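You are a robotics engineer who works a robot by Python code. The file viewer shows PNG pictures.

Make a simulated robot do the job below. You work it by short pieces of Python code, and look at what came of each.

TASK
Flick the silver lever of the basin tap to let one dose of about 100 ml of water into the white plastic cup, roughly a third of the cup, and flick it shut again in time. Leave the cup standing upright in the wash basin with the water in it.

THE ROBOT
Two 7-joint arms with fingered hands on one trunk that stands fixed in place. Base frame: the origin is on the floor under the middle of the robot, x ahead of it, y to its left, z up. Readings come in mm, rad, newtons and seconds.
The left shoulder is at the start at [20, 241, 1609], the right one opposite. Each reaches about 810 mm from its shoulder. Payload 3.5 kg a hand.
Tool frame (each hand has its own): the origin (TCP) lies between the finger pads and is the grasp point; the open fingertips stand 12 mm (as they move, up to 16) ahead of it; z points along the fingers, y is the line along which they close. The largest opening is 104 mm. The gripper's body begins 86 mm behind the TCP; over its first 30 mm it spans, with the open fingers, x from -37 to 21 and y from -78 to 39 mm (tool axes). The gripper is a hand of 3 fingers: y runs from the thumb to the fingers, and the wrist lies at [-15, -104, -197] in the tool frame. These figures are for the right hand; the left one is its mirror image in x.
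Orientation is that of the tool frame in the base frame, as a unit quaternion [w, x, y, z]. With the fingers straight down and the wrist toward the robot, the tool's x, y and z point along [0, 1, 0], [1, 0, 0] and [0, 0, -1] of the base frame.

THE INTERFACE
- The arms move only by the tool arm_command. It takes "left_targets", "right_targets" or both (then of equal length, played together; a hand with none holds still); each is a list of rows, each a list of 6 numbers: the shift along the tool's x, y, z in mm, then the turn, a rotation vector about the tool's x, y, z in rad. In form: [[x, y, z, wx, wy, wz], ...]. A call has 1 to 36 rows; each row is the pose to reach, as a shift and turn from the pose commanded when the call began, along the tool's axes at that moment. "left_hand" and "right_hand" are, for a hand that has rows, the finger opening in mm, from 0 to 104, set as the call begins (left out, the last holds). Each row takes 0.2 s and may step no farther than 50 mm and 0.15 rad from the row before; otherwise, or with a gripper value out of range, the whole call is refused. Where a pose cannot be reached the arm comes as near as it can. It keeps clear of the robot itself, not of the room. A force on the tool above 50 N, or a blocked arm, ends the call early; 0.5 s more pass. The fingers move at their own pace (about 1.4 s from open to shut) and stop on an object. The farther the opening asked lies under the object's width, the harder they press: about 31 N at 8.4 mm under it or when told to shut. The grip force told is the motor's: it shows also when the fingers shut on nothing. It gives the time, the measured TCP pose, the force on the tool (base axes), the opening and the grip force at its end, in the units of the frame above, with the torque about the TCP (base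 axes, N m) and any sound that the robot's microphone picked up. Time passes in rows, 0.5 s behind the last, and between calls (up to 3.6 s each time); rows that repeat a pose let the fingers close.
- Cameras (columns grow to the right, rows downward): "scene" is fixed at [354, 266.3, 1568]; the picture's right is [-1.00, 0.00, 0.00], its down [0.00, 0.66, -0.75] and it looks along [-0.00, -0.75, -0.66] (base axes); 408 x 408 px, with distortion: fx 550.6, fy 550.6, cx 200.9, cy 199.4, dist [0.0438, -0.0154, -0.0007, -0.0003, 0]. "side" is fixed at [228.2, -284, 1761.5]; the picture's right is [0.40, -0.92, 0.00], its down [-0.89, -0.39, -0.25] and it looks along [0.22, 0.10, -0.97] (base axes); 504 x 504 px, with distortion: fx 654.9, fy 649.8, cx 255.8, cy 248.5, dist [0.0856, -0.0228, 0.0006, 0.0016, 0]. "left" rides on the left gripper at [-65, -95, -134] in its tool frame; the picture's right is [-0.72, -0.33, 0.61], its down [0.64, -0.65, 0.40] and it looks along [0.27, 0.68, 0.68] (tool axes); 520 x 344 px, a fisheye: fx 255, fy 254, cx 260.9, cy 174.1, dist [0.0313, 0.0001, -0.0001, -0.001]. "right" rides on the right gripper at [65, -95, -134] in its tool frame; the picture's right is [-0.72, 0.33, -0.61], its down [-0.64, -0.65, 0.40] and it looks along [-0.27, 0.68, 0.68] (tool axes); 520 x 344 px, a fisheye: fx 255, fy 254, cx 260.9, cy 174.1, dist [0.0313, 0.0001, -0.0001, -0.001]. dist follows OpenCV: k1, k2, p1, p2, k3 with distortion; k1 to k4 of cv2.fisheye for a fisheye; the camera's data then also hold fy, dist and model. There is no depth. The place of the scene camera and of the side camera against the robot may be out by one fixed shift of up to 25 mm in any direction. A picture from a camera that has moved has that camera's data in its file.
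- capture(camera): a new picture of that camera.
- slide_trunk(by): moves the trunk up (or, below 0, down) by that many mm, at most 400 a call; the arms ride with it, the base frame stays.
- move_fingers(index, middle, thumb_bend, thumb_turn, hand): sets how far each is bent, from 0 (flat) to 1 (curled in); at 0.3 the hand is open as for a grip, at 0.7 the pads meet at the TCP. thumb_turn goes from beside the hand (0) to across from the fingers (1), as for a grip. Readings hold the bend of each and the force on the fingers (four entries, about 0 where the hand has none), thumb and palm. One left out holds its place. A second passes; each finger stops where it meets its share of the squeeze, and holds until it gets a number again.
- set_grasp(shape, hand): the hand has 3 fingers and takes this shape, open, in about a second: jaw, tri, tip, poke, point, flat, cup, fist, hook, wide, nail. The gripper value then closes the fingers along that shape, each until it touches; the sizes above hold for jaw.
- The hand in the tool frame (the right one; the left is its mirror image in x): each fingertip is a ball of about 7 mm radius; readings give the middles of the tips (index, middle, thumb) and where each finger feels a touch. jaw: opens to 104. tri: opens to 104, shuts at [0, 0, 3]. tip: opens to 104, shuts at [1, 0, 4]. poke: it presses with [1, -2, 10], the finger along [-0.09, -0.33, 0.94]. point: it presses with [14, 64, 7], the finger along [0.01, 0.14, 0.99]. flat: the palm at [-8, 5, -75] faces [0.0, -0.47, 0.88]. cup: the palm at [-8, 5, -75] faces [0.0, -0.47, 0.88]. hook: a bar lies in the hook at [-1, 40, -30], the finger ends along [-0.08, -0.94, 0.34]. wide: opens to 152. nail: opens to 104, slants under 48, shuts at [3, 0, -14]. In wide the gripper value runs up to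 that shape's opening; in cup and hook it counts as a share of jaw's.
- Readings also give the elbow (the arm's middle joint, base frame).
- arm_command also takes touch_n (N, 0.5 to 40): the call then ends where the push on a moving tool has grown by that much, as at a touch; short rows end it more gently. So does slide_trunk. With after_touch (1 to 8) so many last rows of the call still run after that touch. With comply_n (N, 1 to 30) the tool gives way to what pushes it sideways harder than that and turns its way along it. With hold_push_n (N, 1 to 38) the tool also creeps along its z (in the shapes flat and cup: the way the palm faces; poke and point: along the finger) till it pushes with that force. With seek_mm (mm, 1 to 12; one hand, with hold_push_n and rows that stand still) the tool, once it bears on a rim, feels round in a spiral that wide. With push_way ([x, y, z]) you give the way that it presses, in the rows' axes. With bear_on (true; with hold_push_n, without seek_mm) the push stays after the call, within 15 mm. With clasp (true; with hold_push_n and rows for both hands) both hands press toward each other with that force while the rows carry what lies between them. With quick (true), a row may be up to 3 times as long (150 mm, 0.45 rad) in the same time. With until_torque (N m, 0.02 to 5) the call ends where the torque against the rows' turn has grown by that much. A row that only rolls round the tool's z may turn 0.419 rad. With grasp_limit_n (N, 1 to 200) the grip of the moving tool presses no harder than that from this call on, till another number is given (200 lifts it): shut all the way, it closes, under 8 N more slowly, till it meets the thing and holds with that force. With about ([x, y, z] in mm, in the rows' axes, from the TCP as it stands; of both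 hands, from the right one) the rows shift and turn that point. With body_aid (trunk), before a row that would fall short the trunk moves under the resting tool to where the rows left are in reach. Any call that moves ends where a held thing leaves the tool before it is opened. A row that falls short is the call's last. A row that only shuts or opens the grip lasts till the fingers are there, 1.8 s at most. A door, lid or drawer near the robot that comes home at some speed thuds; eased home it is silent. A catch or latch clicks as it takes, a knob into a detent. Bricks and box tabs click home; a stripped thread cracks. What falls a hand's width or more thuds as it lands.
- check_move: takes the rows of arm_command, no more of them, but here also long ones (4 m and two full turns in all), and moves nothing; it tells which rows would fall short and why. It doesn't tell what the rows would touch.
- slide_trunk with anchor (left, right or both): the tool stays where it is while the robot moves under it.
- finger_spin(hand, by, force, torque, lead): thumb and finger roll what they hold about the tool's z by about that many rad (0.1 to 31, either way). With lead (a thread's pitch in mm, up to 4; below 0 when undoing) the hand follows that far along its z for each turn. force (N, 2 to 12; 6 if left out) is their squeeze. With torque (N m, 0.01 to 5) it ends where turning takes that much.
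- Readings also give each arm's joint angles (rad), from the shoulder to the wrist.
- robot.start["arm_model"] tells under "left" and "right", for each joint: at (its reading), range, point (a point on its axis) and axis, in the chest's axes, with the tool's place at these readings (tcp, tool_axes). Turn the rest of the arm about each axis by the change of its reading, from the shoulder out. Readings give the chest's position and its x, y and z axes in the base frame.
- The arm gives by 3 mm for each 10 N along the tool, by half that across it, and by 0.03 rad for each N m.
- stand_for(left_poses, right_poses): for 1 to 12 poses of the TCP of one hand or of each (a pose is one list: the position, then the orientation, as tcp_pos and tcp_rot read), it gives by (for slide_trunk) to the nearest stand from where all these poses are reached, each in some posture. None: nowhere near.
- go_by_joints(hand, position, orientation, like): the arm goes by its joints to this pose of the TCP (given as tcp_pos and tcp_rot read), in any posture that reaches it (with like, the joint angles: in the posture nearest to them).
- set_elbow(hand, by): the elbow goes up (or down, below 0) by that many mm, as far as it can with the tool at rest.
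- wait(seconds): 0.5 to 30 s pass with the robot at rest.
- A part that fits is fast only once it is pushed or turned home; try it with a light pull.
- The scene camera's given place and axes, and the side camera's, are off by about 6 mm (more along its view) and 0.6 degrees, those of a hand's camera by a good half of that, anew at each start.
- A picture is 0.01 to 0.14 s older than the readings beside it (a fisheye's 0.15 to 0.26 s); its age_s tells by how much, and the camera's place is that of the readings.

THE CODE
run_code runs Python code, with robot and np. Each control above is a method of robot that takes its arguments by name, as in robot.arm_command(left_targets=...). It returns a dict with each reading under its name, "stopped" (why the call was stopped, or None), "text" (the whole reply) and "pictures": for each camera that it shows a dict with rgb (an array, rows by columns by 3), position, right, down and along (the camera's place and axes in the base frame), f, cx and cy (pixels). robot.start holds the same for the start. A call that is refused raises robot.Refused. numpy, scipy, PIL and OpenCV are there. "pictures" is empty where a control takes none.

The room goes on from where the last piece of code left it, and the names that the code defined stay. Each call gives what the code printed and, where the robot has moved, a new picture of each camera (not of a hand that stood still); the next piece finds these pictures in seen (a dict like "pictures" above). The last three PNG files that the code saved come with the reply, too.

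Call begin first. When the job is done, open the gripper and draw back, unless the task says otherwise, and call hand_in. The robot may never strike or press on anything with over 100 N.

Request:
begin()

```text
The code runs in /workdir/runs/start0.
t: 0.0
left_tcp_pos: [277.1, -56.6, 1155.1]
left_tcp_rot: [0.0, 0.707, 0.707, 0.001]
left_ft_force: [-0.1, -0.7, -0.2]
left_torque: [0.0, 0.03, 0.03]
left_finger_gap: 103.6
left_grip_force: 0.0
left_shape: jaw
left_bend: [0.3, 0.3, 0.3, 0.97]
left_finger forces: [0.1, 0.0, 0.0, 0.0, 0.1, 0.0]
left_fingertips: [[-6.2, 58.1, 2.7], [12.1, 58.6, 4.1], [0.2, -58.9, 3.3]]
left_joint angles: [0.576, 0.089, -1.607, 1.775, -0.075, -1.689, 1.597]
left_elbow: [181.7, 239.7, 1356.2]
right_tcp_pos: [322.7, -415.8, 1235.5]
right_tcp_rot: [0.0, 0.708, 0.707, 0.0]
right_ft_force: [-0.3, -0.1, 0.7]
right_torque: [-0.01, -0.03, 0.02]
right_finger_gap: 103.7
right_grip_force: 0.0
right_shape: jaw
right_bend: [0.3, 0.3, 0.3, 0.97]
right_finger forces: [0.0, 0.0, 0.0, 0.0, 0.0, 0.0]
right_fingertips: [[6.0, 58.1, 3.0], [-11.1, 58.9, 3.4], [0.0, -59.3, 2.0]]
right_joint angles: [-0.707, 1.11, 0.293, 2.152, 0.693, -0.82, 0.552]
right_elbow: [-42.2, -512.7, 1495.8]
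trunk travel left (down, up): [-703.0, 51.0]
chest position: [0.4, 0.9, 1608.6]
chest axes: [[1.0, 0.0, -0.0007], [0.0, 1.0, 0.0], [0.0007, 0.0, 1.0]]
at 0 s; pictures: scene, right, left, side
```

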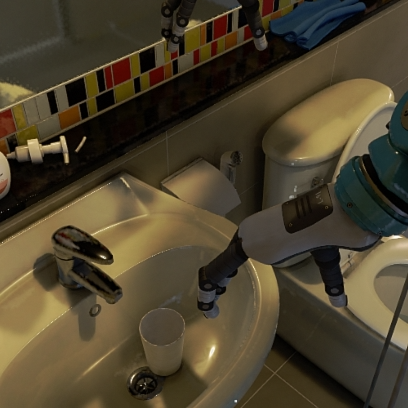

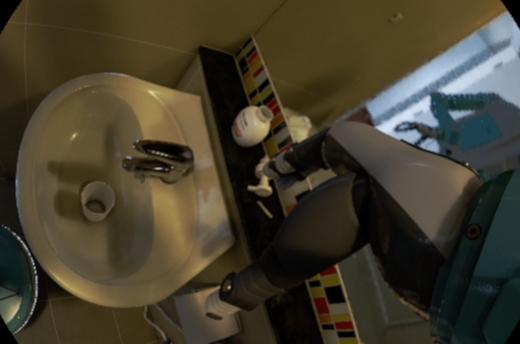

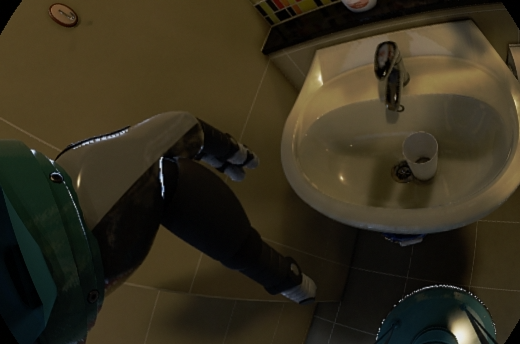

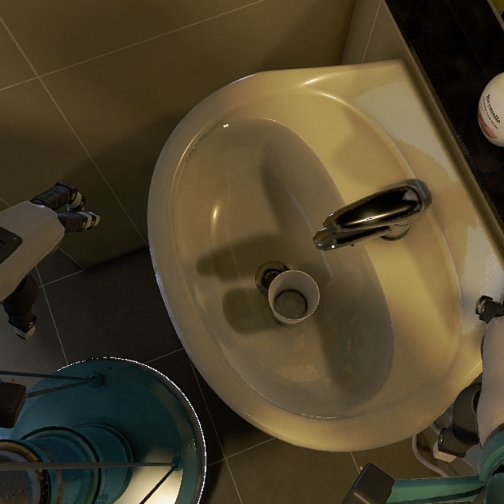

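```python
import cv2, json
from PIL import Image
print(robot.start.keys())
for k,v in robot.start['pictures'].items():
    print(k,{a:(b if a!='rgb' else b.shape) for a,b in v.items()})
print(robot.start['arm_model'])
def up(pic,name,box=None,s=3,gamma=0.7):
    im=pic['rgb']
    if box: im=im[box[1]:box[3],box[0]:box[2]]
    im=(255*(im/255.0)**gamma).astype(np.uint8)
    im=cv2.resize(im,None,fx=s,fy=s,interpolation=cv2.INTER_CUBIC)
    Image.fromarray(im).save(name)
P0=robot.start['pictures']
up(P0['scene'],'a.png',(0,190,260,408),4)
up(P0['side'],'b.png',(220,150,460,350),5)
up(P0['left'],'c.png',(300,10,520,230),4)
```

```text
dict_keys(['stopped', 'text', 't', 'left_tcp_pos', 'left_tcp_rot', 'left_ft_force', 'left_torque', 'left_finger_gap', 'left_grip_force', 'left_shape', 'left_bend', 'left_finger forces', 'left_fingertips', 'left_joint angles', 'left_elbow', 'right_tcp_pos', 'right_tcp_rot', 'right_ft_force', 'right_torque', 'right_finger_gap', 'right_grip_force', 'right_shape', 'right_bend', 'right_finger forces', 'right_fingertips', 'right_joint angles', 'right_elbow', 'trunk travel left (down, up)', 'chest position', 'chest axes', 'pictures', 'arm_model'])
scene {'position': array([ 354. ,  266.3, 1568. ]), 'right': array([-1.    ,  0.0022,  0.    ]), 'down': array([ 0.0014,  0.6604, -0.7509]), 'along': array([-0.0016, -0.7509, -0.6604]), 'f': 550.6, 'cx': 200.9, 'cy': 199.4, 'fy': 550.6, 'dist': array([ 0.0438, -0.0154, -0.0007, -0.0003,  0.    ]), 'model': 'radial', 'age_s': 0.033, 'rgb': (408, 408, 3)}
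right {'position': array([ 228.1, -350. , 1369.9]), 'right': array([ 0.3277, -0.7172,  0.615 ]), 'down': array([-0.6519, -0.6428, -0.4023]), 'along': array([ 0.6838, -0.2691, -0.6782]), 'f': 255.0, 'cx': 260.9, 'cy': 174.1, 'fy': 254.0, 'dist': array([ 0.0313,  0.0001, -0.0001, -0.001 ]), 'model': 'fisheye', 'age_s': 0.247, 'rgb': (344, 520, 3)}
left {'position': array([ 183.6, -121.4, 1288.7]), 'right': array([-0.3271, -0.7204, -0.6116]), 'down': array([-0.6528,  0.6402, -0.4049]), 'along': array([ 0.6832,  0.2668, -0.6798]), 'f': 255.0, 'cx': 260.9, 'cy': 174.1, 'fy': 254.0, 'dist': array([ 0.0313,  0.0001, -0.0001, -0.001 ]), 'model': 'fisheye', 'age_s': 0.19, 'rgb': (344, 520, 3)}
side {'position': array([ 228.2, -284. , 1761.5]), 'right': array([ 0.4007, -0.9162,  0.    ]), 'down': array([-0.8883, -0.3885, -0.2451]), 'along': array([ 0.2245,  0.0982, -0.9695]), 'f': 654.9, 'cx': 255.8, 'cy': 248.5, 'fy': 649.8, 'dist': array([ 0.0856, -0.0228,  0.0006,  0.0016,  0.    ]), 'model': 'radial', 'age_s': 0.047, 'rgb': (504, 504, 3)}
{'left': {'at': [0.57526, 0.08866, -1.60675, 1.77535, -0.0747, -1.68913, 1.59767], 'range': [[-1.15192, 2.96706], [-0.40143, 2.56563], [-2.56563, 2.56563], [0.03491, 2.51327], [-2.86234, 2.86234], [-2.00713, 2.00713], [-3.00197, 3.00197]], 'point': [[20.0, 173.5, 0.0], [20.0, 240.5, 0.0], [69.0, 248.5, -75.6], [184.0, 238.6, -254.7], [191.1, 146.8, -271.9], [173.5, -41.1, -257.1], [206.7, -41.1, -301.0]], 'axis': [[0.0, -1.0, 0.0], [0.839, 0.0, 0.5441], [-0.542, -0.0885, 0.8357], [-0.8402, 0.0358, -0.5411], [0.0926, 0.9926, -0.078], [-0.798, 0.0271, -0.6021], [-0.6023, 0.0001, 0.7983]], 'slides': [False, False, False, False, False, False, False], 'tcp': [278.1, -56.2, -454.3], 'tool_axes': [[0.0003, 1.0, 0.0001], [1.0, -0.0003, 0.0006], [0.0006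, 0.0001, -1.0]]}, 'right': {'at': [-0.70686, 1.10968, 0.29304, 2.15147, 0.69255, -0.81943, 0.55187], 'range': [[-1.15192, 2.96706], [-0.40143, 2.56563], [-2.56563, 2.56563], [0.03491, 2.51327], [-2.86234, 2.86234], [-2.00713, 2.00713], [-3.00197, 3.00197]], 'point': [[20.0, -173.5, 0.0], [20.0, -240.5, 0.0], [-6.2, -321.6, -30.6], [-41.4, -514.3, -114.3], [46.6, -503.7, -144.2], [218.5, -431.0, -176.4], [251.6, -431.0, -220.2]], 'axis': [[0.0, -1.0, 0.0], [-0.7604, 0.0, 0.6495], [-0.289, -0.8956, -0.3383], [0.3372, -0.426, 0.8396], [0.9077, 0.3838, -0.1698], [0.419, -0.851, 0.3167], [0.6028, -0.0001, -0.7979]], 'slides': [False, False, False, False, False, False, False], 'tcp': [323.1, -416.0, -373.5], 'tool_axes': [[-0.0008, 1.0, -0.0007], [1.0, 0.0008, 0.0012], [0.0012, -0.0007, -1.0]]}}
at 0 s; pictures: a.png, b.png, c.png
```

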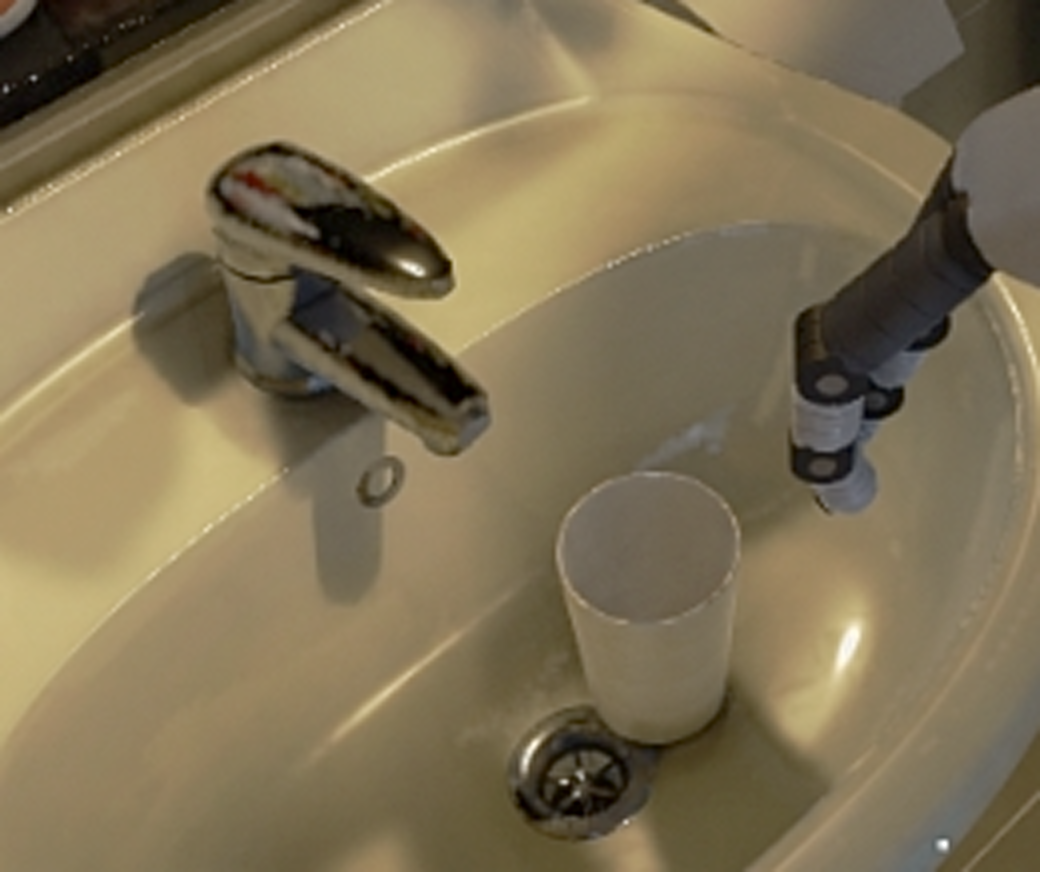

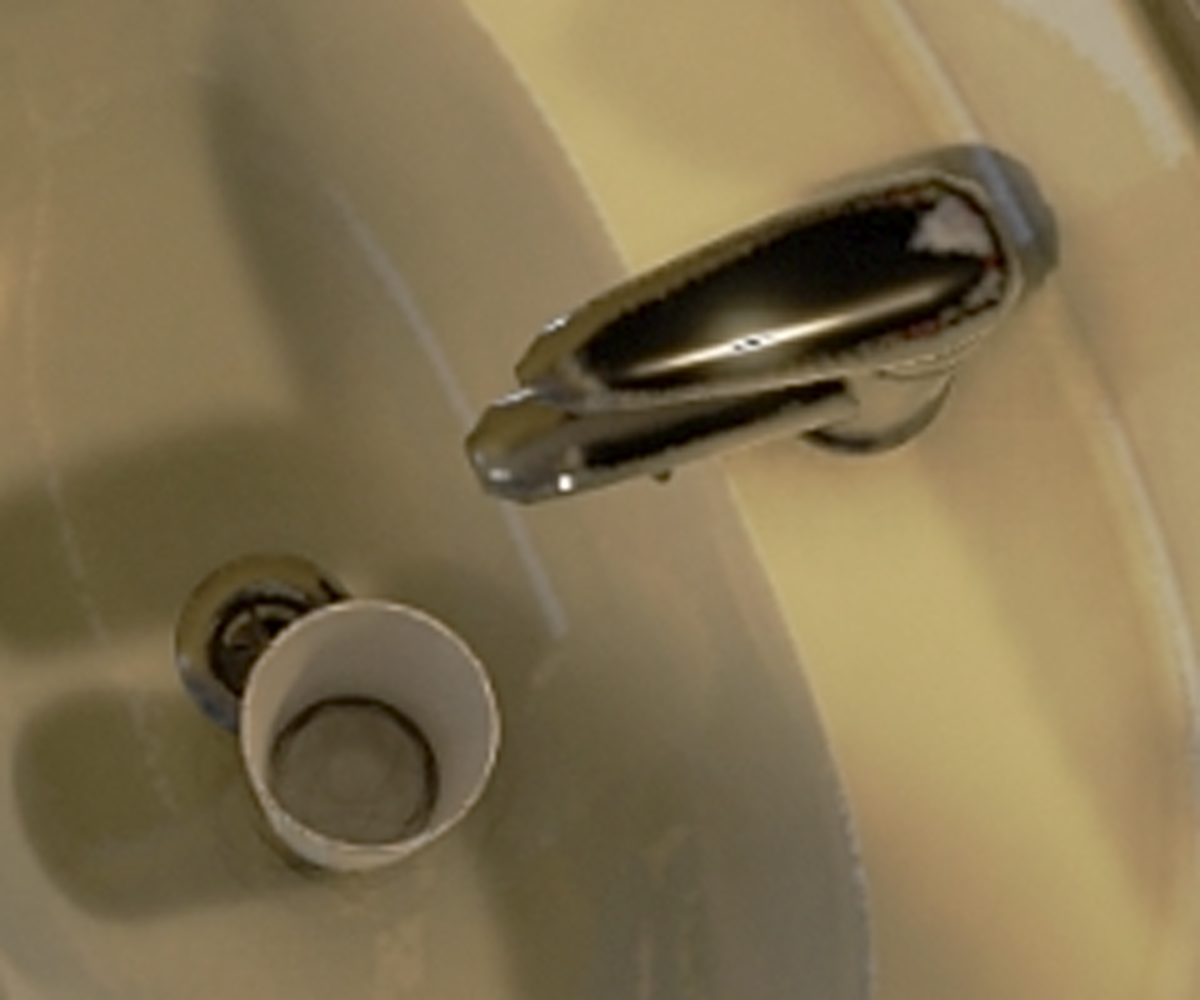

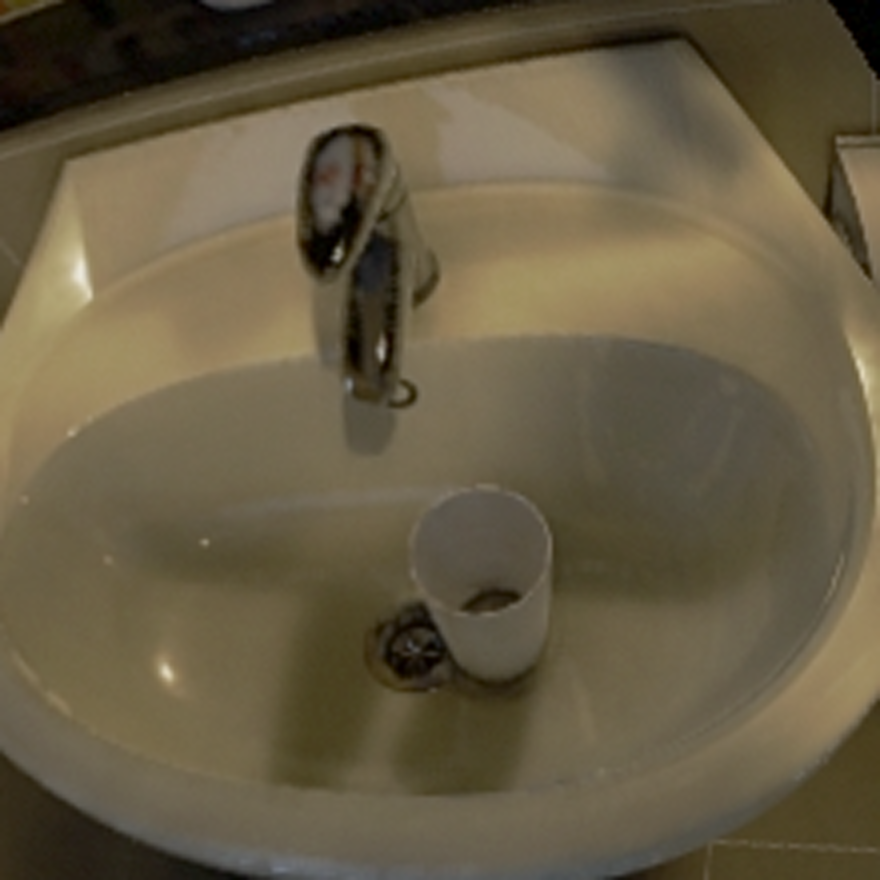

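```python
from scipy.spatial.transform import Rotation as Rot
from scipy.optimize import least_squares
np.set_printoptions(precision=1,suppress=True,linewidth=160)
def Kof(p): return np.array([[p['f'],0,p['cx']],[0,p['fy'],p['cy']],[0,0,1.]])
def Rof(p): return np.array([p['right'],p['down'],p['along']])
def ray(p,uv):
    uv=np.array(uv,float).reshape(-1,1,2)
    if p['model']=='fisheye': n=cv2.fisheye.undistortPoints(uv,Kof(p),np.array(p['dist'],float))
    else: n=cv2.undistortPoints(uv,Kof(p),np.array(p['dist'],float))
    n=n.reshape(-1,2); d=np.c_[n,np.ones(len(n))]@Rof(p)
    d/=np.linalg.norm(d,axis=1)[:,None]
    return d[0] if len(d)==1 else d
def proj(p,X):
    X=np.array(X,float).reshape(-1,3); c=(X-p['position'])@Rof(p).T
    if p['model']=='fisheye':
        r=np.hypot(c[:,0],c[:,1]); th=np.arctan2(r,c[:,2]); k=p['dist']
        td=th*(1+k[0]*th**2+k[1]*th**4+k[2]*th**6+k[3]*th**8)
        uv=np.c_[p['f']*td*c[:,0]/r+p['cx'],p['fy']*td*c[:,1]/r+p['cy']]
    else:
        uv=cv2.projectPoints(c.reshape(-1,1,3),np.zeros(3),np.zeros(3),Kof(p),np.array(p['dist'],float))[0].reshape(-1,2)
    return uv[0] if len(uv)==1 else uv
def tri(obs):
    A=np.zeros((3,3));b=np.zeros(3)
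    for p,uv in obs:
        d=ray(p,uv);M=np.eye(3)-np.outer(d,d);A+=M;b+=M@p['position']
    X=np.linalg.solve(A,b)
    res=[float(np.linalg.norm((np.eye(3)-np.outer(ray(p,uv),ray(p,uv)))@(X-p['position']))) for p,uv in obs]
    return X,np.round(res,1)
def atz(p,uv,z):
    d=ray(p,uv); return p['position']+d*(z-p['position'][2])/d[2]
def px(u,v,box,s): return (box[0]+(u+.5)/s-.5,box[1]+(v+.5)/s-.5)
up(P0['right'],'a.png',(40,100,240,260),5)
sc=lambda u,v:(P0['scene'],px(u,v,(0,190),4))
sd=lambda u,v:(P0['side'],px(u,v,(220,150),5))
lf=lambda u,v:(P0['left'],px(u,v,(300,10),4))
print('cup rim',tri([sc(649,547),sd(370,724),lf(482,550)]), tri([(P0['right'],(98,197)),lf(482,550)]))
print('drain',tri([sc(582,778),sd(262,648),lf(415,650)]))
print('spout tip',tri([sc(470,420),sd(490,460),lf(372,385)]))
print('lever tip',tri([sc(445,282),sd(535,370),lf(325,275)]))
print('overflow',tri([sc(380,481),lf(400,393)]))
```

```text
cup rim (array([ 410.8, -264.9,  826.3]), array([5.2, 7.5, 3.8])) (array([ 405.3, -261. ,  832.4]), array([4.5, 4.5]))
drain (array([ 439.8, -221.7,  727.5]), array([6.1, 8.9, 3.7]))
spout tip (array([ 475.8, -268.4,  901.9]), array([5.1, 6. , 2.6]))
lever tip (array([ 479.3, -270.5,  976.2]), array([4.1, 4.5, 3.7]))
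overflow (array([ 530.7, -308.9,  810.9]), array([2.8, 2.8]))
at 0 s; pictures: a.png
```

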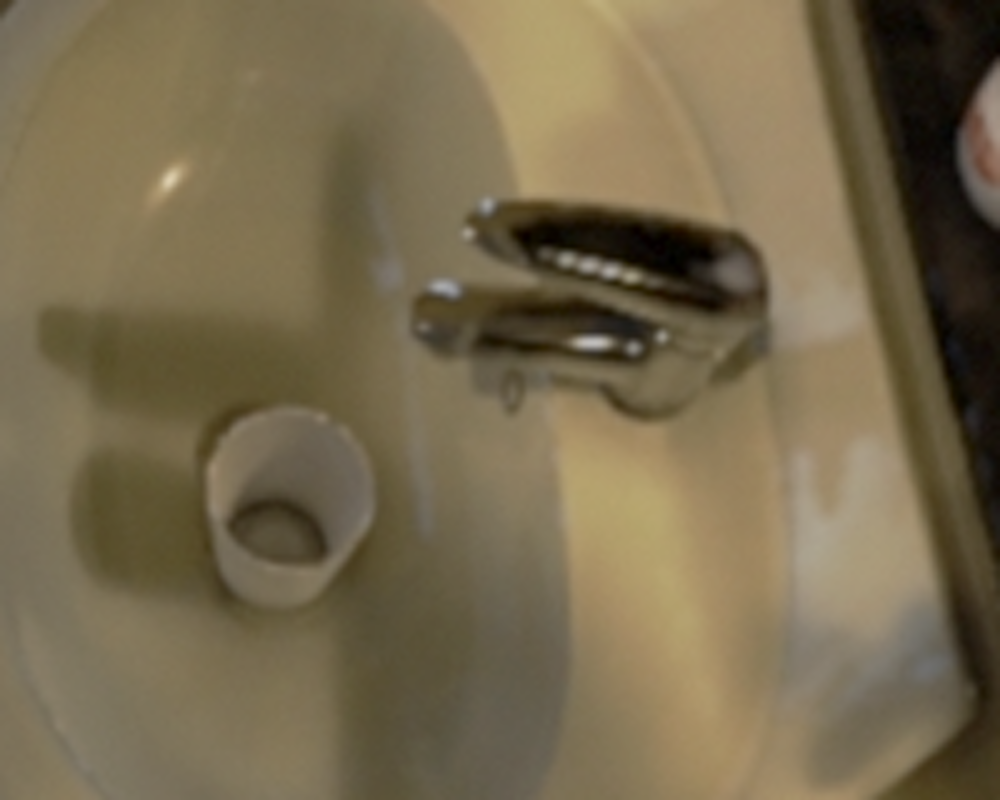

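```python
up(P0['scene'],'a.png',None,2.5)
up(P0['side'],'b.png',None,2)
up(P0['right'],'c.png',None,2.2)
q=[0,0.707,0.707,0]
for nm,kw in [('R cup',dict(right_poses=[[408,-263,810]+q,[480,-272,810]+q])),('L cup',dict(left_poses=[[408,-263,810]+q,[480,-272,810]+q])),('L lever',dict(left_poses=[[480,-272,980]+q]))]:
    try: print(nm,robot.stand_for(**kw)['text'])
    except Exception as e: print(nm,e)
```

```text
R cup by: -300.0
L cup by: None
L lever by: None
at 0 s; pictures: scene, side, a.png, b.png, c.png
```

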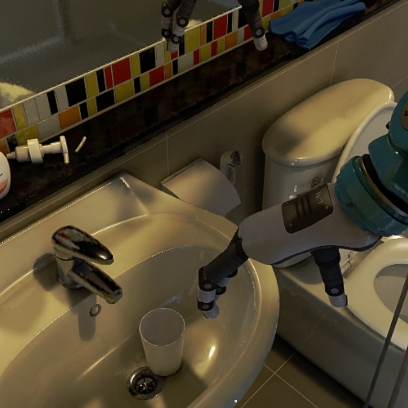

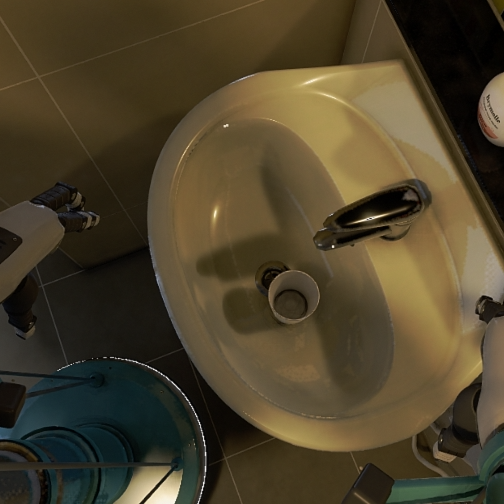

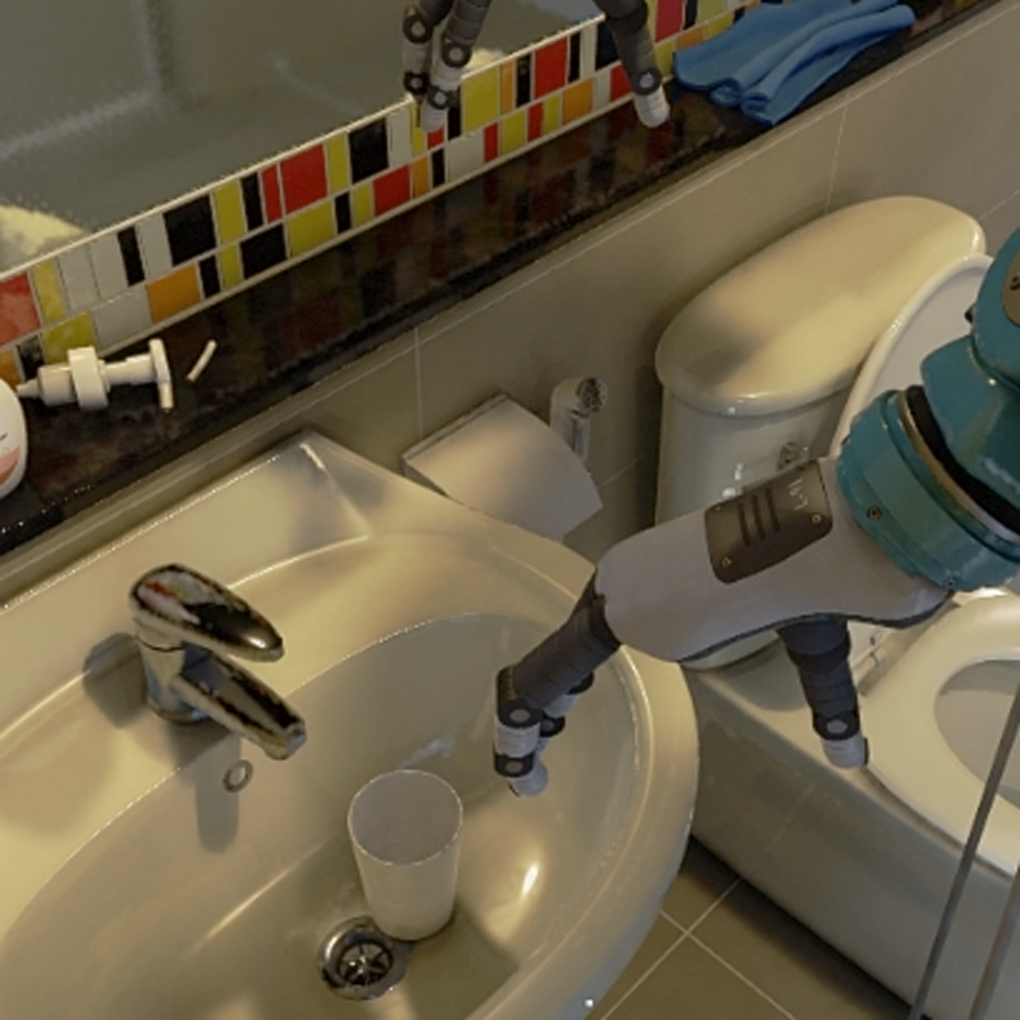

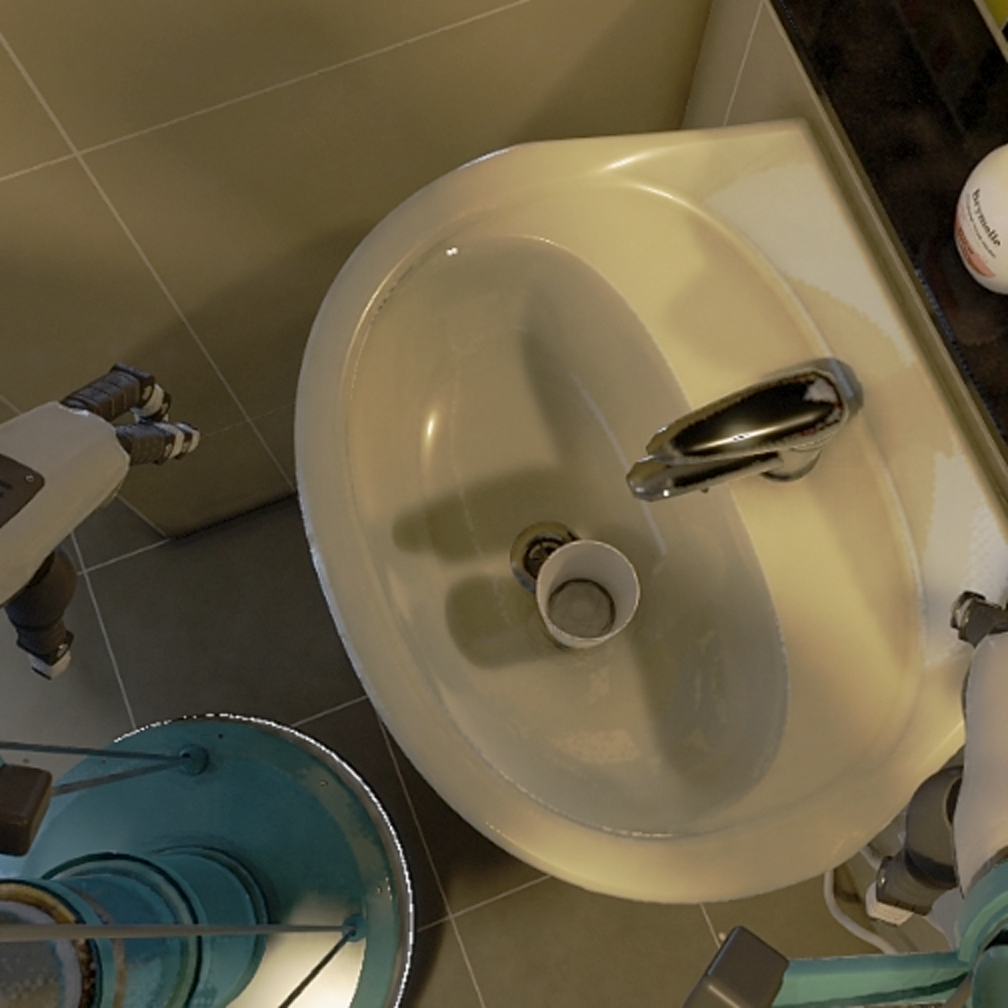

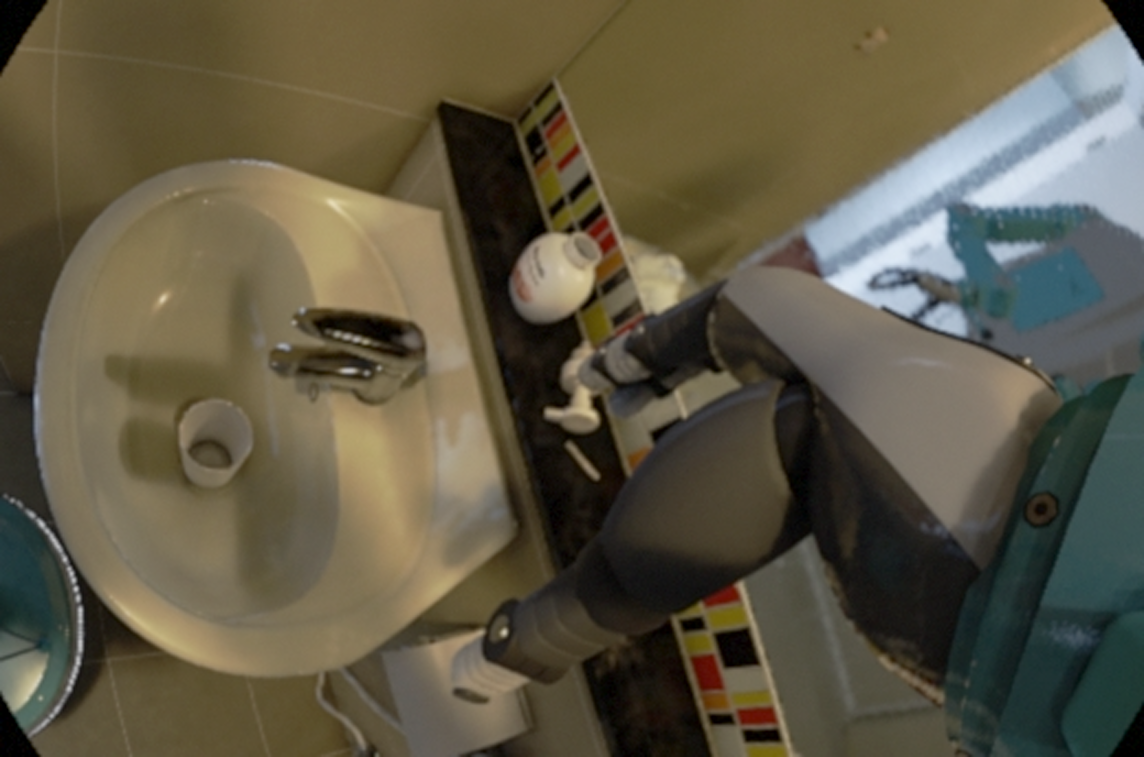

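```python
S=lambda u,v:(P0['scene'],px(u,v,(0,0),2.5))
D=lambda u,v:(P0['side'],px(u,v,(0,0),2))
Rr=lambda u,v:(P0['right'],px(u,v,(0,0),2.2))
r5=lambda u,v:(P0['right'],px(u,v,(40,100),5))
cL,_=tri([D(806,119),Rr(441,211),lf(67,160)]);print('back left corner',cL,_)
cR,_=tri([S(308,429),Rr(517,527),lf(683,38)]);print('back right corner',cR,_)
print('ledge end',tri([Rr(440,103),(P0['left'],(263,52))]))
print('tube',tri([Rr(569,442),S(192,378)]),tri([Rr(597,478),S(212,343)]))
print('cup rim',tri([sc(649,547),sd(370,724),lf(482,550),r5(290,487)]))
print('spout tip',tri([sc(470,420),sd(490,460),lf(372,385),r5(432,322)]))
print('lever tip',tri([sc(445,282),sd(535,370),lf(325,275),r5(476,226)]))
print('overflow',tri([sc(380,481),lf(400,393),r5(513,392)]))
d=cR-cL;print(d,np.degrees(np.arctan2(d[1],d[0])),(cR+cL)/2)
```

```text
back left corner [ 762.1 -274.4  916. ] [3.3 5.3 4.3]
back right corner [ 493.8 -549.1  913.8] [8.7 7.9 1.3]
ledge end (array([ 848.5, -169.2,  974. ]), array([3.8, 3.8]))
tube (array([ 571.2, -534.5,  973.1]), array([7.2, 7.2])) (array([ 564.1, -582.8,  968.6]), array([8.6, 8.6]))
cup rim (array([ 408.2, -263.5,  828. ]), array([7.6, 6.1, 4.4, 6.6]))
spout tip (array([ 474.9, -269. ,  899.9]), array([6.6, 4.5, 3.8, 4.7]))
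lever tip (array([ 477.5, -269.9,  975.4]), array([6.1, 3.3, 3.9, 5.8]))
overflow (array([ 525.3, -307. ,  811.4]), array([7.3, 2.2, 9. ]))
[-268.4 -274.7   -2.2] -134.32644101674973 [ 628.  -411.7  914.9]
at 0 s; pictures: none, as the robot has not moved
```

```python
O=np.array([628,-411.7,0.]);a_=np.radians(135.4)
U=np.array([np.cos(a_),np.sin(a_),0]);V=np.array([np.sin(a_),-np.cos(a_),0]);Z=np.array([0,0,1.])
B=np.array([U,V,Z])   # note: left-handed (u out of wall, v to the side wall)
def T(X): return (np.array(X,float)-O)@B.T
def W(t): return O+np.array(t,float)@B
def q2R(q): return Rot.from_quat([q[1],q[2],q[3],q[0]]).as_matrix()
def R2q(R):
    x,y,z,w=Rot.from_matrix(R).as_quat();return [float(w),float(x),float(y),float(z)]
last=dict(robot.start)
cmd={h:(np.array(last[h+'_tcp_pos'],float),q2R(last[h+'_tcp_rot'])) for h in('left','right')}
def upd(r):
    last.update({k:v for k,v in r.items() if k!='pictures'});return r
def sync(h): cmd[h]=(np.array(last[h+'_tcp_pos'],float),q2R(last[h+'_tcp_rot']))
def rows_for(h,poses):
    p0,R0=cmd[h]
    return [[float(x) for x in np.r_[R0.T@(np.array(p)-p0),Rot.from_matrix(R0.T@R).as_rotvec()]] for p,R in poses]
def interp(a,b,step=30,rs=0.1,n=None):
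    (p0,R0),(p1,R1)=a,b;p1=np.array(p1,float)
    rv=Rot.from_matrix(R0.T@R1).as_rotvec()
    if n is None: n=max(1,int(np.ceil(max(np.linalg.norm(p1-p0)/step,np.linalg.norm(rv)/rs))))
    return [(p0+(p1-p0)*k/n,R0@Rot.from_rotvec(rv*k/n).as_matrix()) for k in range(1,n+1)]
def show(h,r=None):
    r=r or last
    print(h,'t',r['t'],'tcp(uvz)',T(r[h+'_tcp_pos']),'F',r[h+'_ft_force'],'gap',r[h+'_finger_gap'],'ff',r[h+'_finger forces'],'elb',T(r[h+'_elbow']),'q',np.round(r[h+'_joint angles'],2).tolist(),'stop',r['stopped'])
def move(h,p,R=None,step=30,rs=0.1,hand=None,n=None,quiet=False,**kw):
    if R is None:R=cmd[h][1]
    ps=interp(cmd[h],(p,R),step,rs,n)
    for i in range(0,len(ps),36):
        ch=ps[i:i+36];a={h+'_targets':rows_for(h,ch)}
        if hand is not None:a[h+'_hand']=hand
        r=upd(robot.arm_command(**a,**kw))
        err=np.linalg.norm(np.array(r[h+'_tcp_pos'])-ch[-1][0])
        if r['stopped'] or err>6:
            print('!!',r['stopped'],'err',err);print(r['text'][-500:]);sync(h);break
        cmd[h]=ch[-1]
    if not quiet: show(h,r)
    return r
def chk(h,*poses):
    ps=[];a=cmd[h]
    for b in poses: ps+=interp(a,b,60,0.2);a=ps[-1]
    return robot.check_move(**{h+'_targets':rows_for(h,ps[:36])})['text']
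AM=robot.start['arm_model']
def fk(h,q,cp=None,ca=None):
    m=AM[h];cp=np.array(last['chest position'] if cp is None else cp);ca=np.array(last['chest axes'] if ca is None else ca)
    R=np.eye(3);t=np.zeros(3);pts=[]
    for i in range(7):
        p=np.array(m['point'][i]);ax=np.array(m['axis'][i]);pts.append(R@p+t)
        Ri=Rot.from_rotvec(ax/np.linalg.norm(ax)*(q[i]-m['at'][i])).as_matrix()
        t=t+R@(p-Ri@p);R=R@Ri
    tcp=R@np.array(m['tcp'])+t;Rt=R@np.array(m['tool_axes']).T
    return np.array(pts)@ca+cp,tcp@ca+cp,ca.T@Rt
print(fk('right',last['right_joint angles']))
# basin rim silhouette
for z in (840,860,880):
    print(z,[T(atz(*D(u,v),z)).round().tolist() for u,v in [(300,380),(320,590),(400,745),(700,902),(520,145)]])
    print(z,[T(atz(*Rr(u,v),z)).round().tolist() for u,v in [(36,400),(60,560),(250,676),(240,160)]])
    print(z,[T(atz(*S(u,v),z)).round().tolist() for u,v in [(697,760),(640,920),(520,1015)]])
for n,X in dict(cup=[408.2,-263.5,828],spout=[474.9,-269,900],lever=[477.5,-270,975],drain=[439.8,-221.7,727.5],ovf=[525.3,-307,811]).items():print(n,T(X))
```

```text
(array([[  20.4, -172.6, 1608.6],
       [  20.4, -239.6, 1608.6],
       [  -5.8, -320.7, 1578. ],
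       [ -41. , -513.4, 1494.4],
       [  46.9, -502.8, 1464.4],
       [ 218.8, -430. , 1432.1],
       [ 251.8, -430. , 1388.3]]), array([ 323.1, -414.9, 1234.9]), array([[-0.,  1., -0.],
       [ 1.,  0., -0.],
       [-0., -0., -1.]]))
840 [[400.0, 169.0, 840.0], [440.0, 14.0, 840.0], [426.0, -110.0, 840.0], [276.0, -280.0, 840.0], [177.0, 288.0, 840.0]]
840 [[440.0, -18.0, 840.0], [421.0, -159.0, 840.0], [274.0, -276.0, 840.0], [237.0, 293.0, 840.0]]
840 [[364.0, -204.0, 840.0], [414.0, -88.0, 840.0], [404.0, 5.0, 840.0]]
860 [[400.0, 161.0, 860.0], [439.0, 9.0, 860.0], [425.0, -111.0, 860.0], [278.0, -278.0, 860.0], [181.0, 277.0, 860.0]]
860 [[436.0, -26.0, 860.0], [418.0, -162.0, 860.0], [276.0, -275.0, 860.0], [240.0, 273.0, 860.0]]
860 [[373.0, -191.0, 860.0], [421.0, -77.0, 860.0], [412.0, 13.0, 860.0]]
880 [[399.0, 153.0, 880.0], [437.0, 5.0, 880.0], [423.0, -113.0, 880.0], [280.0, -276.0, 880.0], [186.0, 267.0, 880.0]]
880 [[432.0, -35.0, 880.0], [414.0, -165.0, 880.0], [278.0, -273.0, 880.0], [244.0, 253.0, 880.0]]
880 [[381.0, -177.0, 880.0], [428.0, -67.0, 880.0], [419.0, 21.0, 880.0]]
cup [260.6 -48.8 828. ]
spout [209.2  -5.9 900. ]
lever [206.7  -4.8 975. ]
drain [267.4   3.1 727.5]
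ovf [146.6   2.4 811. ]
at 0 s; pictures: none, as the robot has not moved
```

```python
r=upd(robot.slide_trunk(by=-100));print(r['stopped']);show('left');show('right')
r=upd(robot.slide_trunk(by=-150,anchor='both'));print(r['text']);sync('left');sync('right')
```

```text
None
left t 1.8 tcp(uvz) [ 498.3    7.5 1054.6] F [-0.1, 0.9, 0.3] gap 103.6 ff [0.0, 0.0, 0.0, 0.1, 0.0, 0.1] elb [ 773.   152.3 1251.4] q [0.58, 0.09, -1.61, 1.78, -0.08, -1.7, 1.6] stop None
right t 1.8 tcp(uvz) [ 213.4 -217.2 1135.8] F [0.2, -0.2, -0.1] gap 103.7 ff [0.1, 0.0, 0.0, 0.0, 0.0, 0.1] elb [ 432.2 -537.7 1353.7] q [-0.61, 0.94, 0.32, 2.16, 0.72, -0.94, 0.36] stop None
t: 2.7
left_tcp_pos: [278.4, -56.7, 1054.3]
left_tcp_rot: [0.0, 0.707, 0.707, 0.001]
left_ft_force: [0.2, -0.8, -0.1]
left_torque: [0.01, -0.01, -0.01]
left_finger_gap: 103.6
left_grip_force: 0.1
left_shape: jaw
left_bend: [0.3, 0.3, 0.3, 0.97]
left_finger forces: [0.0, 0.0, 0.1, 0.0, 0.0, 0.1]
left_fingertips: [[-6.2, 58.1, 2.7], [12.1, 58.6, 4.1], [0.2, -58.9, 3.3]]
left_joint angles: [0.585, 0.089, -1.599, 1.81, -0.07, -1.723, 1.588]
left_elbow: [185.7, 240.2, 1246.6]
left hand out of reach, approached as far as the arm can: row 1
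right_tcp_pos: [323.8, -416.6, 1136.0]
right_tcp_rot: [0.0, 0.707, 0.707, 0.0]
right_ft_force: [-0.2, -0.1, 0.2]
right_torque: [0.02, 0.0, 0.02]
right_finger_gap: 103.7
right_grip_force: 0.1
right_shape: jaw
right_bend: [0.3, 0.3, 0.3, 0.97]
right_finger forces: [0.1, 0.1, 0.0, 0.1, 0.0, 0.0]
right_fingertips: [[6.0, 58.1, 3.0], [-11.1, 58.9, 3.4], [0.0, -59.3, 2.0]]
right_joint angles: [-0.618, 0.941, 0.356, 2.18, 0.744, -0.969, 0.363]
right_elbow: [-55.5, -489.8, 1345.1]
trunk travel left (down, up): [-594.0, 160.0]
chest position: [2.8, -0.6, 1500.3]
chest axes: [[1.0, 0.0, -0.0061], [0.0, 1.0, 0.0], [0.0061, 0.0, 1.0]]
at 3 s; pictures: scene, right, left, side
```

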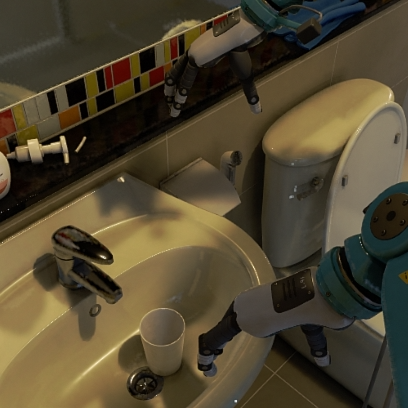

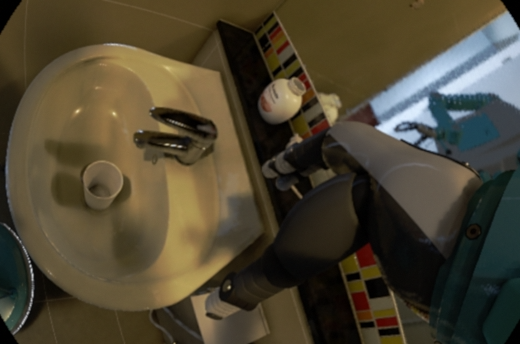

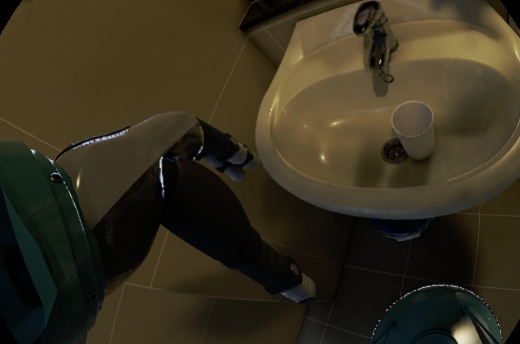

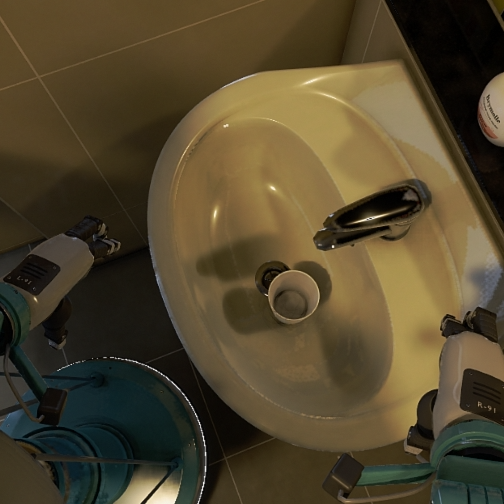

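```python
np.set_printoptions(precision=2,suppress=True,linewidth=160)
views=[('s0',P0),('s1',dict(seen))]
def dirW(t): 
    d=np.array(t,float)@B;return d/np.linalg.norm(d)
def ori(z,y):
    z=dirW(z);y=dirW(y);y=y-z*(y@z);y/=np.linalg.norm(y);return np.c_[np.cross(y,z),y,z]
def pose(p,R): return [float(x) for x in p]+R2q(R)
def ik(h,p,R,q0=None,cp=None,ca=None,w=0.5):
    rg=np.array(AM[h]['range']);q0=np.clip(np.array(last[h+'_joint angles'] if q0 is None else q0),rg[:,0]+.03,rg[:,1]-.03)
    def f(q):
        _,t,Rt=fk(h,q,cp,ca);return np.r_[t-p,200*Rot.from_matrix(R.T@Rt).as_rotvec(),w*(q-q0)]
    s=least_squares(f,q0,bounds=(rg[:,0]+.02,rg[:,1]-.02));return s.x,np.linalg.norm(s.fun[:6])
def sf(**kw):
    try:return robot.stand_for(**kw)['text']
    except Exception as e:return str(e)
c=lambda a:np.cos(np.radians(a));s=lambda a:np.sin(np.radians(a))
print(T(atz(*D(165,540),0)),T(atz(*D(300,492),0)))
for pitch in (0,20,40,60):
    for nm,y in (('thumb up',(0,0,-1)),('thumb down',(0,0,1)),('y+v',(0,1,0)),('y-v',(0,-1,0))):
        R=ori((-c(pitch),0,-s(pitch)),y)
        print('L lever',pitch,nm,sf(left_poses=[pose(W([195,0,975]),R)]),'| R',sf(right_poses=[pose(W([195,0,975]),R)]))
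```

```text
[672.99 343.91   0.  ] [479.34 340.16   0.  ]
L lever 0 thumb up by: -400.0 | R by: -200.0
L lever 0 thumb down by: -500.0 | R by: -300.0
L lever 0 y+v by: None | R by: -200.0
L lever 0 y-v by: -400.0 | R by: -300.0
L lever 20 thumb up by: -400.0 | R by: -100.0
L lever 20 thumb down by: -400.0 | R by: -200.0
L lever 20 y+v by: None | R by: -100.0
L lever 20 y-v by: -400.0 | R by: -300.0
L lever 40 thumb up by: None | R by: -100.0
L lever 40 thumb down by: -400.0 | R by: -200.0
L lever 40 y+v by: None | R by: -100.0
L lever 40 y-v by: -500.0 | R by: -300.0
L lever 60 thumb up by: None | R by: -200.0
L lever 60 thumb down by: -400.0 | R by: -100.0
L lever 60 y+v by: None | R by: -100.0
L lever 60 y-v by: -500.0 | R by: -300.0
at 3 s; pictures: scene, side
```

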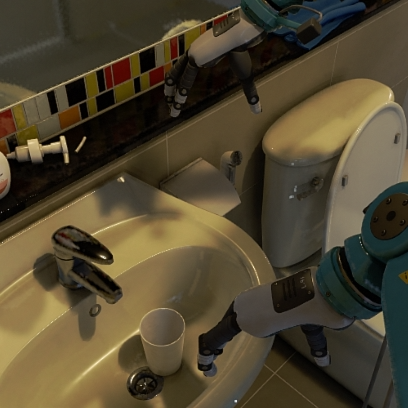

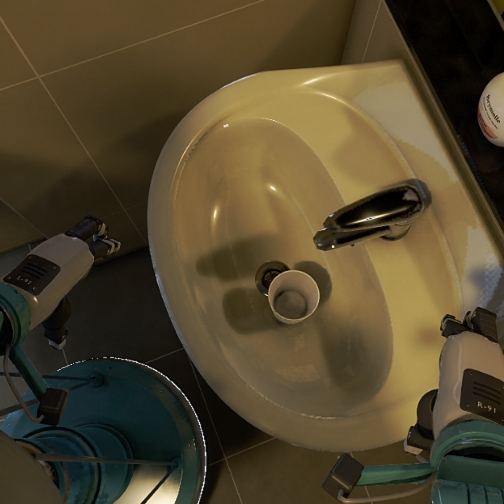

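```python
RL=ori((-c(60),0,-s(60)),(-1,0,1))
print(chk('left',(W([420,70,1170]),RL)))
RR=ori((0,0,-1),(-0.2,1,0))
print(chk('right',(W([260,-190,1220]),RR)))
```

```text
left hand would fall short: row 1, 2, 3, 4, 5 (row 1: the arm would meet the robot's body; short by 28.0 mm and 0.157 rad; another posture of the arm reaches the last pose; with body_aid the robot looks for a place from which the rows are in reach)
left fingertips at the last pose, as now bent (base frame): [[411.0, -107.0, 1197.0], [424.0, -96.0, 1196.0], [342.0, -31.0, 1139.0]]
every row is in reach
right fingertips at the last pose, as now bent (base frame): [[353.0, -326.0, 1216.0], [364.0, -340.0, 1215.0], [260.0, -397.0, 1217.0]]
at 3 s; pictures: scene, side
```

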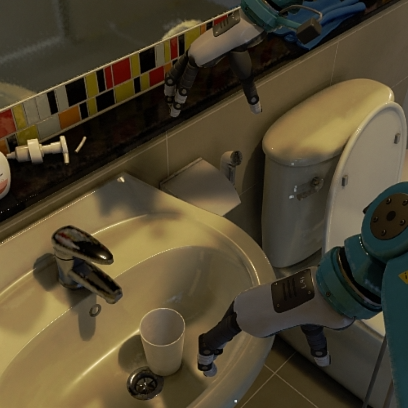

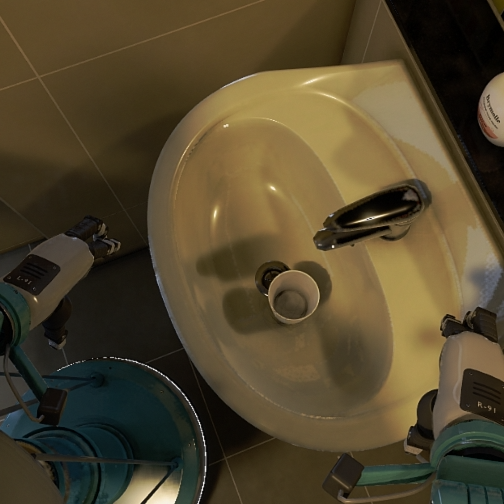

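```python
p0,R0=cmd['left']
for d in ([50,40,0],[60,60,30],[80,30,20],[30,80,0]):
    print(d,T(p0+d),chk('left',(p0+d,R0),(W([400,110,1130]),RL)))
```

```text
[50, 40, 0] [ 490.67   70.89 1054.3 ] every row is in reach
left fingertips at the last pose, as now bent (base frame): [[453.0, -92.0, 1157.0], [466.0, -81.0, 1156.0], [384.0, -17.0, 1099.0]]
[60, 60, 30] [ 497.6    92.15 1084.3 ] every row is in reach
left fingertips at the last pose, as now bent (base frame): [[453.0, -92.0, 1157.0], [466.0, -81.0, 1156.0], [384.0, -17.0, 1099.0]]
[80, 30, 20] [ 462.29   84.83 1074.3 ] every row is in reach
left fingertips at the last pose, as now bent (base frame): [[453.0, -92.0, 1157.0], [466.0, -81.0, 1156.0], [384.0, -17.0, 1099.0]]
[30, 80, 0] [ 533.     85.32 1054.3 ] every row is in reach
left fingertips at the last pose, as now bent (base frame): [[453.0, -92.0, 1157.0], [466.0, -81.0, 1156.0], [384.0, -17.0, 1099.0]]
at 3 s; pictures: scene, side
```

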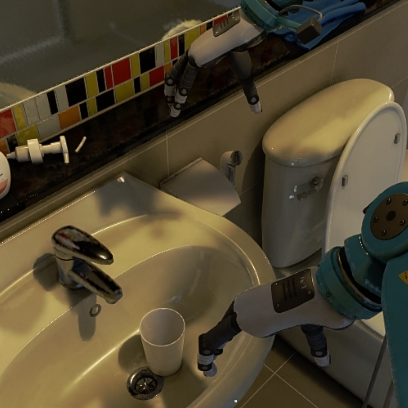

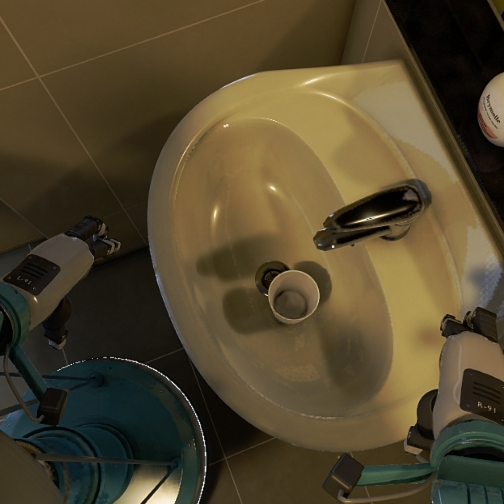

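```python
move('left',p0+[50,40,0],R0)
print(chk('left',(W([400,80,1130]),RL)))
move('left',W([400,80,1130]),RL)
move('right',W([260,-190,1200]),RR)
```

```text
left t 3.7 tcp(uvz) [ 491.66   72.02 1054.1 ] F [0.0, -0.1, -0.2] gap 103.6 ff [0.0, 0.0, 0.0, 0.0, 0.1, 0.0] elb [ 791.4   194.68 1258.5 ] q [0.64, 0.22, -1.52, 1.83, -0.0, -1.61, 1.52] stop None
every row is in reach
left fingertips at the last pose, as now bent (base frame): [[432.0, -114.0, 1157.0], [445.0, -103.0, 1156.0], [363.0, -38.0, 1099.0]]
left t 6.3 tcp(uvz) [ 399.74   80.5  1131.9 ] F [-0.1, 0.5, 0.2] gap 103.6 ff [0.1, 0.1, 0.0, 0.1, 0.0, 0.0] elb [ 806.91  261.12 1308.6 ] q [0.87, 0.43, -1.66, 1.85, -0.31, -0.74, 1.36] stop None
right t 7.9 tcp(uvz) [ 261.41 -190.51 1199.1 ] F [0.0, -0.4, -0.6] gap 103.7 ff [0.0, 0.1, 0.0, 0.0, 0.1, 0.0] elb [ 395.56 -546.25 1408.2 ] q [-0.77, 1.16, 0.58, 2.25, 1.33, -0.94, -0.23] stop None
at 8 s; pictures: scene, right, left, side
```

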